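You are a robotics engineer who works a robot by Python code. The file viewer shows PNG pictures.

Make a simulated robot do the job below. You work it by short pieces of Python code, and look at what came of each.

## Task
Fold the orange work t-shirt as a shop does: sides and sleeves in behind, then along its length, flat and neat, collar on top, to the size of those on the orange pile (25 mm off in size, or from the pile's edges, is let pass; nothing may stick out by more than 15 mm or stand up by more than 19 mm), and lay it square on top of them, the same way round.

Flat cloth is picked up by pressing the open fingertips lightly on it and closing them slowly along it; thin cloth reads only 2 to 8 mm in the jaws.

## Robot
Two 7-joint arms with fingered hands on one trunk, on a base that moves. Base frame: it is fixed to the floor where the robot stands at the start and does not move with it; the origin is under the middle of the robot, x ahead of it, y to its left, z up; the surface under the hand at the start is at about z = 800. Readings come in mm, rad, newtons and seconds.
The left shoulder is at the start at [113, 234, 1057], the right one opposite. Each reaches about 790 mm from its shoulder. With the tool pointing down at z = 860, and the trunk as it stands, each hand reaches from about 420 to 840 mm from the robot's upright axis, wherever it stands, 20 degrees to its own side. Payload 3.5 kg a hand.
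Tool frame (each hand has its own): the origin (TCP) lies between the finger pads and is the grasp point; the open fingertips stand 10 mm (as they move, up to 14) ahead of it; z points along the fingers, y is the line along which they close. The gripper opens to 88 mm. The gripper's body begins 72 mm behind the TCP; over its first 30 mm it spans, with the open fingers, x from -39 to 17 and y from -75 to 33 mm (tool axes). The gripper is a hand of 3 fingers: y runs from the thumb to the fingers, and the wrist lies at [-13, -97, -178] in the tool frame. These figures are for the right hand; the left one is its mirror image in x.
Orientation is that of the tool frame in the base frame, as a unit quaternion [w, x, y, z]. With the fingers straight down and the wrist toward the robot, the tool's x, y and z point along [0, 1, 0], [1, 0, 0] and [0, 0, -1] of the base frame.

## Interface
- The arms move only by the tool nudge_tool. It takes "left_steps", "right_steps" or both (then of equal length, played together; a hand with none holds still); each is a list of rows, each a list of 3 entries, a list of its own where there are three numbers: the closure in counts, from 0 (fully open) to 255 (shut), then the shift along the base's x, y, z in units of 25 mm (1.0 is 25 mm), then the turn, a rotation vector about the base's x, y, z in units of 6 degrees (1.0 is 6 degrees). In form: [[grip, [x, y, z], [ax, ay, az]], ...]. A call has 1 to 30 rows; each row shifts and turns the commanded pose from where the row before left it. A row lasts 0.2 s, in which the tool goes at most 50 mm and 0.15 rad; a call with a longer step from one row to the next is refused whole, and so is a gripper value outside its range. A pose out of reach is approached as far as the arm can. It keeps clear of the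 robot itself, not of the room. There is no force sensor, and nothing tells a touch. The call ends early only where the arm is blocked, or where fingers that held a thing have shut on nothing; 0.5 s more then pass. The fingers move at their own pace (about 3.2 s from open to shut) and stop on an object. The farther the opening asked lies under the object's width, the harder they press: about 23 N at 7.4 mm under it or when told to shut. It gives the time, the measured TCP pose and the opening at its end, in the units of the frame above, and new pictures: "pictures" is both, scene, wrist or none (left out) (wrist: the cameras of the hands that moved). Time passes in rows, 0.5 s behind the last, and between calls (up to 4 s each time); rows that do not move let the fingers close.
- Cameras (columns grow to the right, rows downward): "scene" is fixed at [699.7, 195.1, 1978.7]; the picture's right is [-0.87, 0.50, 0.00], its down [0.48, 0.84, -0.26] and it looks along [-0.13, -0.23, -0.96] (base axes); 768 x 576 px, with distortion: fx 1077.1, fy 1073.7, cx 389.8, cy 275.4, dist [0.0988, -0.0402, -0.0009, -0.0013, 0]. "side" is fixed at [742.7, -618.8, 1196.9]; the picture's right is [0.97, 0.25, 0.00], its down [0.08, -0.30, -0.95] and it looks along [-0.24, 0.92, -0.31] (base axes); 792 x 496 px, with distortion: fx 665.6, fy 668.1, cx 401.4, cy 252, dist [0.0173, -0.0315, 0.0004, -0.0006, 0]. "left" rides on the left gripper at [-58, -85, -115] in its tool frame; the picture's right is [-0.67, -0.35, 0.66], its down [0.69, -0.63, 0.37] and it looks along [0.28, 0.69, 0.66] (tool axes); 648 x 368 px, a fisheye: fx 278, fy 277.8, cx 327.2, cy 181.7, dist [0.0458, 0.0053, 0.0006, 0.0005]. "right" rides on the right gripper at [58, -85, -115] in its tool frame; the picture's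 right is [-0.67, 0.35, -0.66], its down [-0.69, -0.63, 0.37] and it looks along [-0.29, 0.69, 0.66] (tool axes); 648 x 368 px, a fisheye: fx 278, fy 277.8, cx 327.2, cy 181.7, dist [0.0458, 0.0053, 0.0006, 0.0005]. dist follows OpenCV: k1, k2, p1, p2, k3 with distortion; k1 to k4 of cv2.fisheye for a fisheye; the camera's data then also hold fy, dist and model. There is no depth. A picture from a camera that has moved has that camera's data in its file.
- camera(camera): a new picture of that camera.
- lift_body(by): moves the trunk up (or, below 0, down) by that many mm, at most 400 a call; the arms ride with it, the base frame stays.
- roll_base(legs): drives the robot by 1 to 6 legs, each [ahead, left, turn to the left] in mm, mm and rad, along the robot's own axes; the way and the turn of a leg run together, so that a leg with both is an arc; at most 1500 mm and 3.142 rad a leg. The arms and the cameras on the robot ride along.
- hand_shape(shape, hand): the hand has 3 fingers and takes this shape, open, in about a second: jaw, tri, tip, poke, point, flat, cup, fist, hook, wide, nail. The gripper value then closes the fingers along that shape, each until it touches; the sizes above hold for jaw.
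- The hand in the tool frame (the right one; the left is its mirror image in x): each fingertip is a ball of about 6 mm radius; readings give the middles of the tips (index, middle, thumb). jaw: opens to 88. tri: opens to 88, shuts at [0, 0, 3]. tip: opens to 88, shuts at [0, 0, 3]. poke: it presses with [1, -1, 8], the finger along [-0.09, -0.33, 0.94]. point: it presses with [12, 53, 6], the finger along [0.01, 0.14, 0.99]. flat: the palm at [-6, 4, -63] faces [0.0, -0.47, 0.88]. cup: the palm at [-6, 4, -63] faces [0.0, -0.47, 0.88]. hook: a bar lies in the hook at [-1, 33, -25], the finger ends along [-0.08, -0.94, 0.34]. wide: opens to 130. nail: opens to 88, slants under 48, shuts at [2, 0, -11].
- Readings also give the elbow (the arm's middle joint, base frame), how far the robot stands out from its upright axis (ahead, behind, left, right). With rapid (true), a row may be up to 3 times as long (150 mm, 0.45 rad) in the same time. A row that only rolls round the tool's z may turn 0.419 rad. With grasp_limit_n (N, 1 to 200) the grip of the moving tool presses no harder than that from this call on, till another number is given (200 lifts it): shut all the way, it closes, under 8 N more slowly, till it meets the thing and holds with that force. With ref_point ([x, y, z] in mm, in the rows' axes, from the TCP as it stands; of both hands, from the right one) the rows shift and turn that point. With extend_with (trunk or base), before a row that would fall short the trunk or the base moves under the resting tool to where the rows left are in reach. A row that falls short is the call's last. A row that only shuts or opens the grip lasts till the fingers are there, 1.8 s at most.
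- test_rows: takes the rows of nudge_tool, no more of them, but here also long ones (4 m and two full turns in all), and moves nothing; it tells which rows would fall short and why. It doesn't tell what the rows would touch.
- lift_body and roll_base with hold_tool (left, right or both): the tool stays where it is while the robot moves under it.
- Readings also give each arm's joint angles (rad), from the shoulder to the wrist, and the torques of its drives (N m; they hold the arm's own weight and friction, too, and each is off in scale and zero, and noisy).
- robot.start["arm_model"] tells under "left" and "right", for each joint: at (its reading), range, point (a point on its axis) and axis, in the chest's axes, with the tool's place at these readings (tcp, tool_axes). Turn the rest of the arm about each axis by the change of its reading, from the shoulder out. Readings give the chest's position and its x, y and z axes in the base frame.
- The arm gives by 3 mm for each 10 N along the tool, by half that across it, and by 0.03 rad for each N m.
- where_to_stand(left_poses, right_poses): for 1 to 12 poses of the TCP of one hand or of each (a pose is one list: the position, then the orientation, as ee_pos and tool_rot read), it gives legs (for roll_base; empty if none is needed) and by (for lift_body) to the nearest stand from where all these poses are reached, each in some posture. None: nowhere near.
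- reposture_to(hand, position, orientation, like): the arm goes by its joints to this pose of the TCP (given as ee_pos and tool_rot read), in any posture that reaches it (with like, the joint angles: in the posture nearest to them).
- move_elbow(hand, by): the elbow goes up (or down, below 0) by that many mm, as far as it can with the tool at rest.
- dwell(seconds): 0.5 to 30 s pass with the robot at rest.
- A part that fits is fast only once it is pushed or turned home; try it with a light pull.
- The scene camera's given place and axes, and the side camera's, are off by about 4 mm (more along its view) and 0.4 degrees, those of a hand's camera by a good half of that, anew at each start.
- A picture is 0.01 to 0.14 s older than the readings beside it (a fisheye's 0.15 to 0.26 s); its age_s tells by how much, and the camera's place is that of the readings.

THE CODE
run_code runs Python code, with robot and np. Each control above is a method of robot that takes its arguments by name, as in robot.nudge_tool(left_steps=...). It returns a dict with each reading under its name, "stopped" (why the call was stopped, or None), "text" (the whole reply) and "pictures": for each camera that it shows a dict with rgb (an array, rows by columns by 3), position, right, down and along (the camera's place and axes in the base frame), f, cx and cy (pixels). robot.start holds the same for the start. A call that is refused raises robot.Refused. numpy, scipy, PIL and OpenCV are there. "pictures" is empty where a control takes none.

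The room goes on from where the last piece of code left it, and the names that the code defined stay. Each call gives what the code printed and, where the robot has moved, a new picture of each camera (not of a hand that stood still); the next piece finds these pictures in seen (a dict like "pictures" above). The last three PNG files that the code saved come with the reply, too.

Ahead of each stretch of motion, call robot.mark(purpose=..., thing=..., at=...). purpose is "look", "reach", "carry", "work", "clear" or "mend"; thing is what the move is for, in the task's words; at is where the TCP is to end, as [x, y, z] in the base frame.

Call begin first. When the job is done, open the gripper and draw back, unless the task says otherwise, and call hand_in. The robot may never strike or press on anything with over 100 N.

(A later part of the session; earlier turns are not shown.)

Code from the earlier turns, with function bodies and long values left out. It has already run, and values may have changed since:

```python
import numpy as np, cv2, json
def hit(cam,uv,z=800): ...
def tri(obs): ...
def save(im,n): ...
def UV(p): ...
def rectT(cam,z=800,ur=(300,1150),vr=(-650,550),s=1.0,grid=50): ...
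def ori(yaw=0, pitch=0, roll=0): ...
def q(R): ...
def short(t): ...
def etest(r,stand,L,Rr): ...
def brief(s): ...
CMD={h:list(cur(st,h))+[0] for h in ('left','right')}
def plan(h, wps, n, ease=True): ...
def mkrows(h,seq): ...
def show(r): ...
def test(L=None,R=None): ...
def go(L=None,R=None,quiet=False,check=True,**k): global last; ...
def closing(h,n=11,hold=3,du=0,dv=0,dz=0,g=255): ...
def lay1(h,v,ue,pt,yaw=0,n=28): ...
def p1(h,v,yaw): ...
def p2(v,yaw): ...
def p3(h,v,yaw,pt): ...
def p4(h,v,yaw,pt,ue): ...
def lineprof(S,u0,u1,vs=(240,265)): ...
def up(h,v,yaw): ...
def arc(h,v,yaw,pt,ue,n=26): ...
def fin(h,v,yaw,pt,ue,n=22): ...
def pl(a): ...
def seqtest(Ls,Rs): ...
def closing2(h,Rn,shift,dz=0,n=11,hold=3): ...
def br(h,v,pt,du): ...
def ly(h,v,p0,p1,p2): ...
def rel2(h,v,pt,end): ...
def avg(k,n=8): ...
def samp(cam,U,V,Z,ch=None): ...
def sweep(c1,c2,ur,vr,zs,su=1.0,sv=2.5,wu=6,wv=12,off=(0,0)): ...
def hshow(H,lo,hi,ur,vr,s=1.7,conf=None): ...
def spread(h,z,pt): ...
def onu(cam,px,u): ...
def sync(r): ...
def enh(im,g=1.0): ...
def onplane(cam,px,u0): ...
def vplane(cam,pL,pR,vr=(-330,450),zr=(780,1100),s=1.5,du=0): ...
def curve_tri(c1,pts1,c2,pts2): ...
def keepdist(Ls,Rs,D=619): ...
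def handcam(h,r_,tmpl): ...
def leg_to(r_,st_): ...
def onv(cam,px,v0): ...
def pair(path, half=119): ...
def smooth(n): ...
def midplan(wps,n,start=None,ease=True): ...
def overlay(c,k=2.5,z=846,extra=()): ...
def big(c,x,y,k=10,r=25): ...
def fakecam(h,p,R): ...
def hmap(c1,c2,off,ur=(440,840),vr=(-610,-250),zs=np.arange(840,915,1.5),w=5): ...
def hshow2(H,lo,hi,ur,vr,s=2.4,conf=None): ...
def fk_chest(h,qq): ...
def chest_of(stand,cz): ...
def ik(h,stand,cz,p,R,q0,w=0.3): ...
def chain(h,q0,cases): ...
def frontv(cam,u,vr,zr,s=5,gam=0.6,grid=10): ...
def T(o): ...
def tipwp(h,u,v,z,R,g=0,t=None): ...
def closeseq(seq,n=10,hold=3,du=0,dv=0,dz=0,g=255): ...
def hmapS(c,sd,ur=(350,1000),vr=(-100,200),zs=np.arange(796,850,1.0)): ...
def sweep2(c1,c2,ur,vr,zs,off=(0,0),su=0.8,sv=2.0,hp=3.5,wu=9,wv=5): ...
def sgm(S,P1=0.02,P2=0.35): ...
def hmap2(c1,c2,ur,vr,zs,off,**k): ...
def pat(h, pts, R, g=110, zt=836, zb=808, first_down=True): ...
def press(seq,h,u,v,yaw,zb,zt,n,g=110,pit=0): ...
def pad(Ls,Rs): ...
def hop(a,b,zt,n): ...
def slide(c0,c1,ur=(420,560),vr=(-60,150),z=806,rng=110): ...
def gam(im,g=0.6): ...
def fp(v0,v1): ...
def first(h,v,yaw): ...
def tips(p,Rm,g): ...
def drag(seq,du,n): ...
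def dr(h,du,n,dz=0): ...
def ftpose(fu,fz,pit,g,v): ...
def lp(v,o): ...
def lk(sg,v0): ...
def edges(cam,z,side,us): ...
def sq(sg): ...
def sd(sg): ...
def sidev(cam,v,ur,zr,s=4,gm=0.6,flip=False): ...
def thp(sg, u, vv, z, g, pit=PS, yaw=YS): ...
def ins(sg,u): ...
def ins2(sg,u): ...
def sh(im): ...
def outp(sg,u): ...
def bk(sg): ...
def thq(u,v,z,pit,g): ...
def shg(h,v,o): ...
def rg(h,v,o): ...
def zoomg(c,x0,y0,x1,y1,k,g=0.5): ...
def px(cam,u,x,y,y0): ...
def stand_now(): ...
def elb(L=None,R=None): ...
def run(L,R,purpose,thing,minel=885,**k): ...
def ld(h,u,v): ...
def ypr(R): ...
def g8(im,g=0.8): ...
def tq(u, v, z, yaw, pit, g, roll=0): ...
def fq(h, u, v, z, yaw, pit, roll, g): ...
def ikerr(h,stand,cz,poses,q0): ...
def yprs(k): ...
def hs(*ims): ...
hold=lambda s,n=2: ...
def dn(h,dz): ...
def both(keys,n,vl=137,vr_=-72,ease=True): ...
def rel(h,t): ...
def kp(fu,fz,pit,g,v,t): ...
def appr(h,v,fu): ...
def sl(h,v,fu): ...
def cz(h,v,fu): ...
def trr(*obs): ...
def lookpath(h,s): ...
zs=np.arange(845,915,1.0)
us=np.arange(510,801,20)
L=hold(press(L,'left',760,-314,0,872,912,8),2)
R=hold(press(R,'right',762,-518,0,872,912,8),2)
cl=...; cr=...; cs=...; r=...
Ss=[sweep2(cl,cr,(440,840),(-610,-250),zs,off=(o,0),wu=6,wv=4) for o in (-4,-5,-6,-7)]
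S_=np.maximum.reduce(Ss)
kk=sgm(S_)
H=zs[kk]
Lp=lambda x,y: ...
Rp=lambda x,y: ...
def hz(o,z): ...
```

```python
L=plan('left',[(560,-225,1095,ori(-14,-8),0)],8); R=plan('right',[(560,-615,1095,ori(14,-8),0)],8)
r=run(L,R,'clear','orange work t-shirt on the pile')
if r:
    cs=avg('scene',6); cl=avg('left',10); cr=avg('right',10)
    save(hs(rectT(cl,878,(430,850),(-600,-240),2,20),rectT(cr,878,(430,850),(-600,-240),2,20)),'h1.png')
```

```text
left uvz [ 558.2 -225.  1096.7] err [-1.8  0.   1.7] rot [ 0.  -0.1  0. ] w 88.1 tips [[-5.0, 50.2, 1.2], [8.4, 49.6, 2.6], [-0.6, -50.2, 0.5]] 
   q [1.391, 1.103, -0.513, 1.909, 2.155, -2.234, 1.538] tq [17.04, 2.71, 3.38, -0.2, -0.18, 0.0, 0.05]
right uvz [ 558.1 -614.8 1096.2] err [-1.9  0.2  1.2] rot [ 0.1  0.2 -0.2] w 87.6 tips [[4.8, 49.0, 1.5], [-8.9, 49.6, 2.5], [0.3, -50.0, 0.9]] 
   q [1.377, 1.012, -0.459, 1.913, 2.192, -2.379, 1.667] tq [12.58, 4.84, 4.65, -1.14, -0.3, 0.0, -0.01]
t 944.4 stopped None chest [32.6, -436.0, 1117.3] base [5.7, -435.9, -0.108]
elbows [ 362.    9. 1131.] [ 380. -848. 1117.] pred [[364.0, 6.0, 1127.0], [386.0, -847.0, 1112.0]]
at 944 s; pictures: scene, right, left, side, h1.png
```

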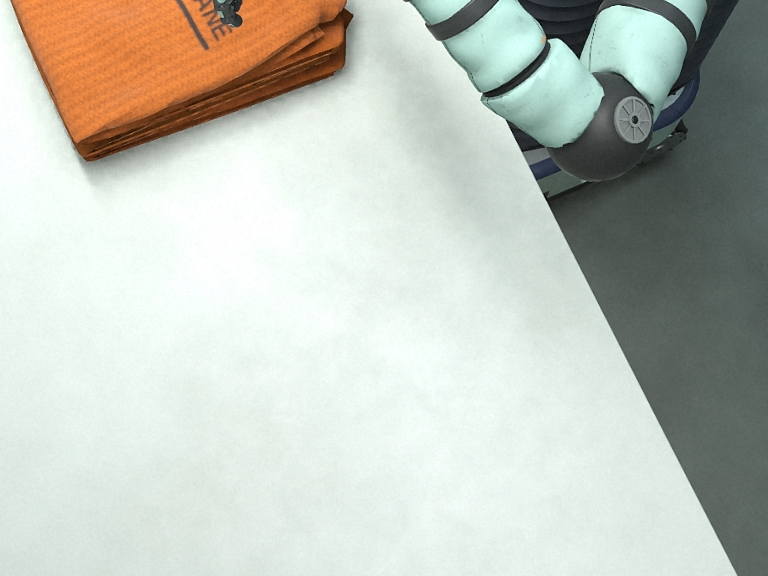

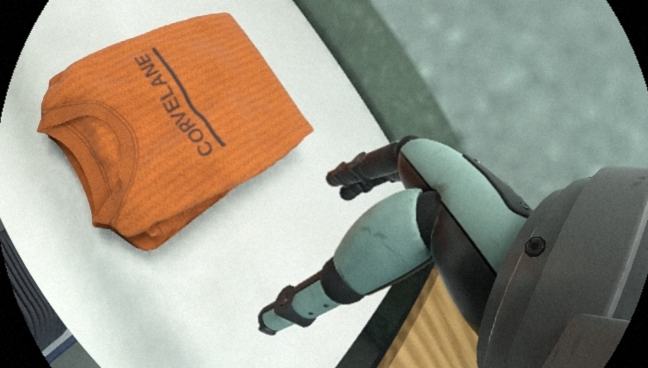

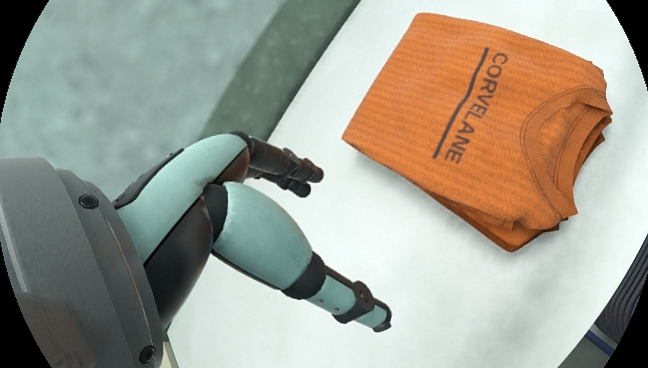

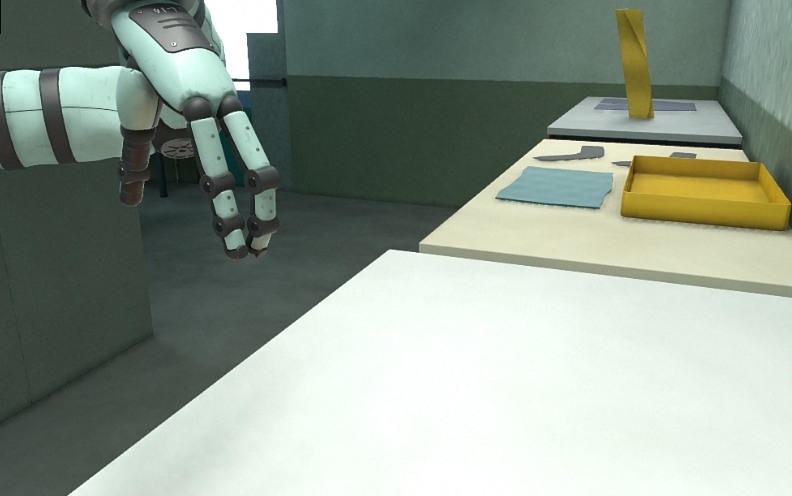

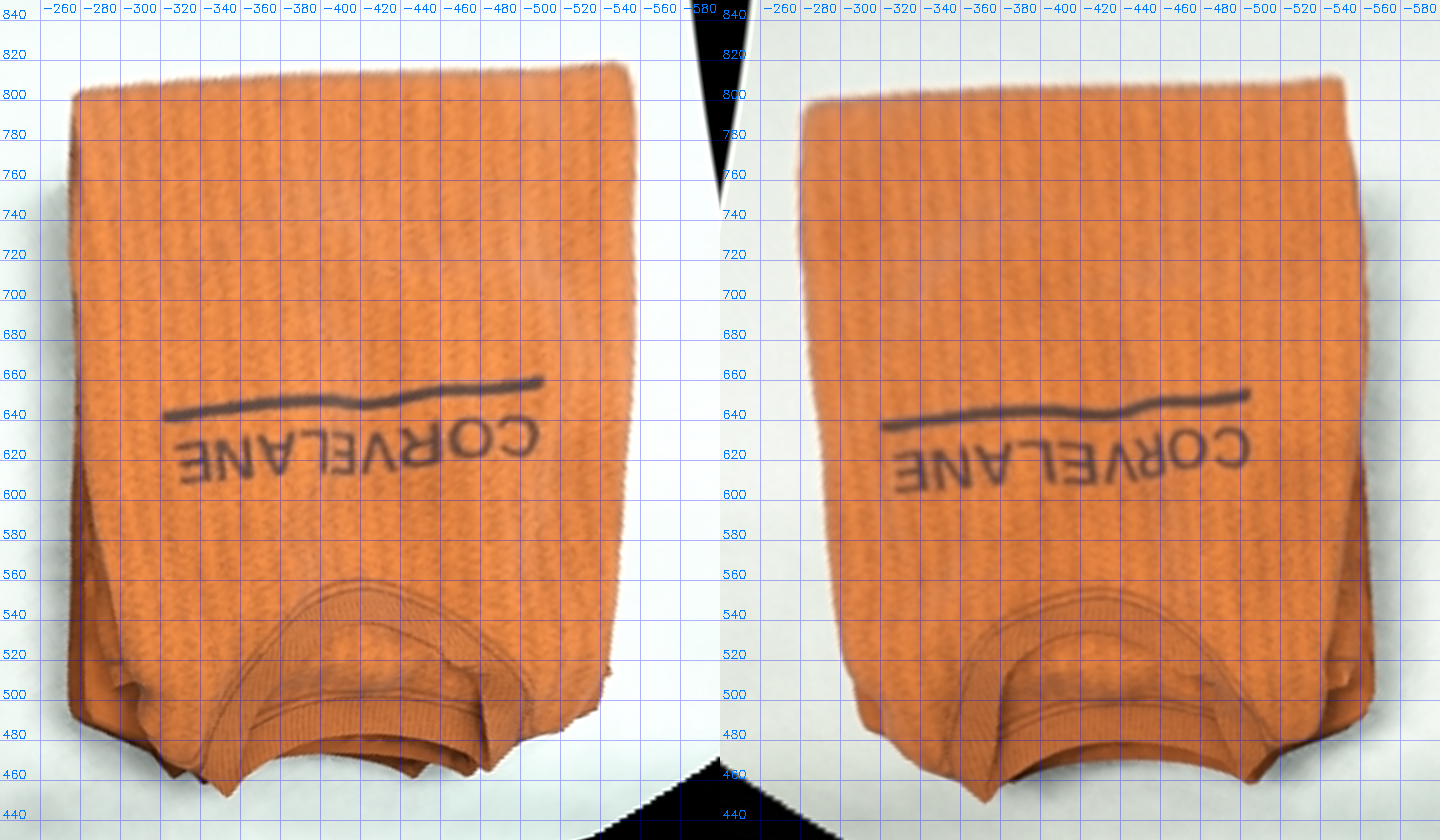

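Request:
hand_in()

```text
Handed in.
```

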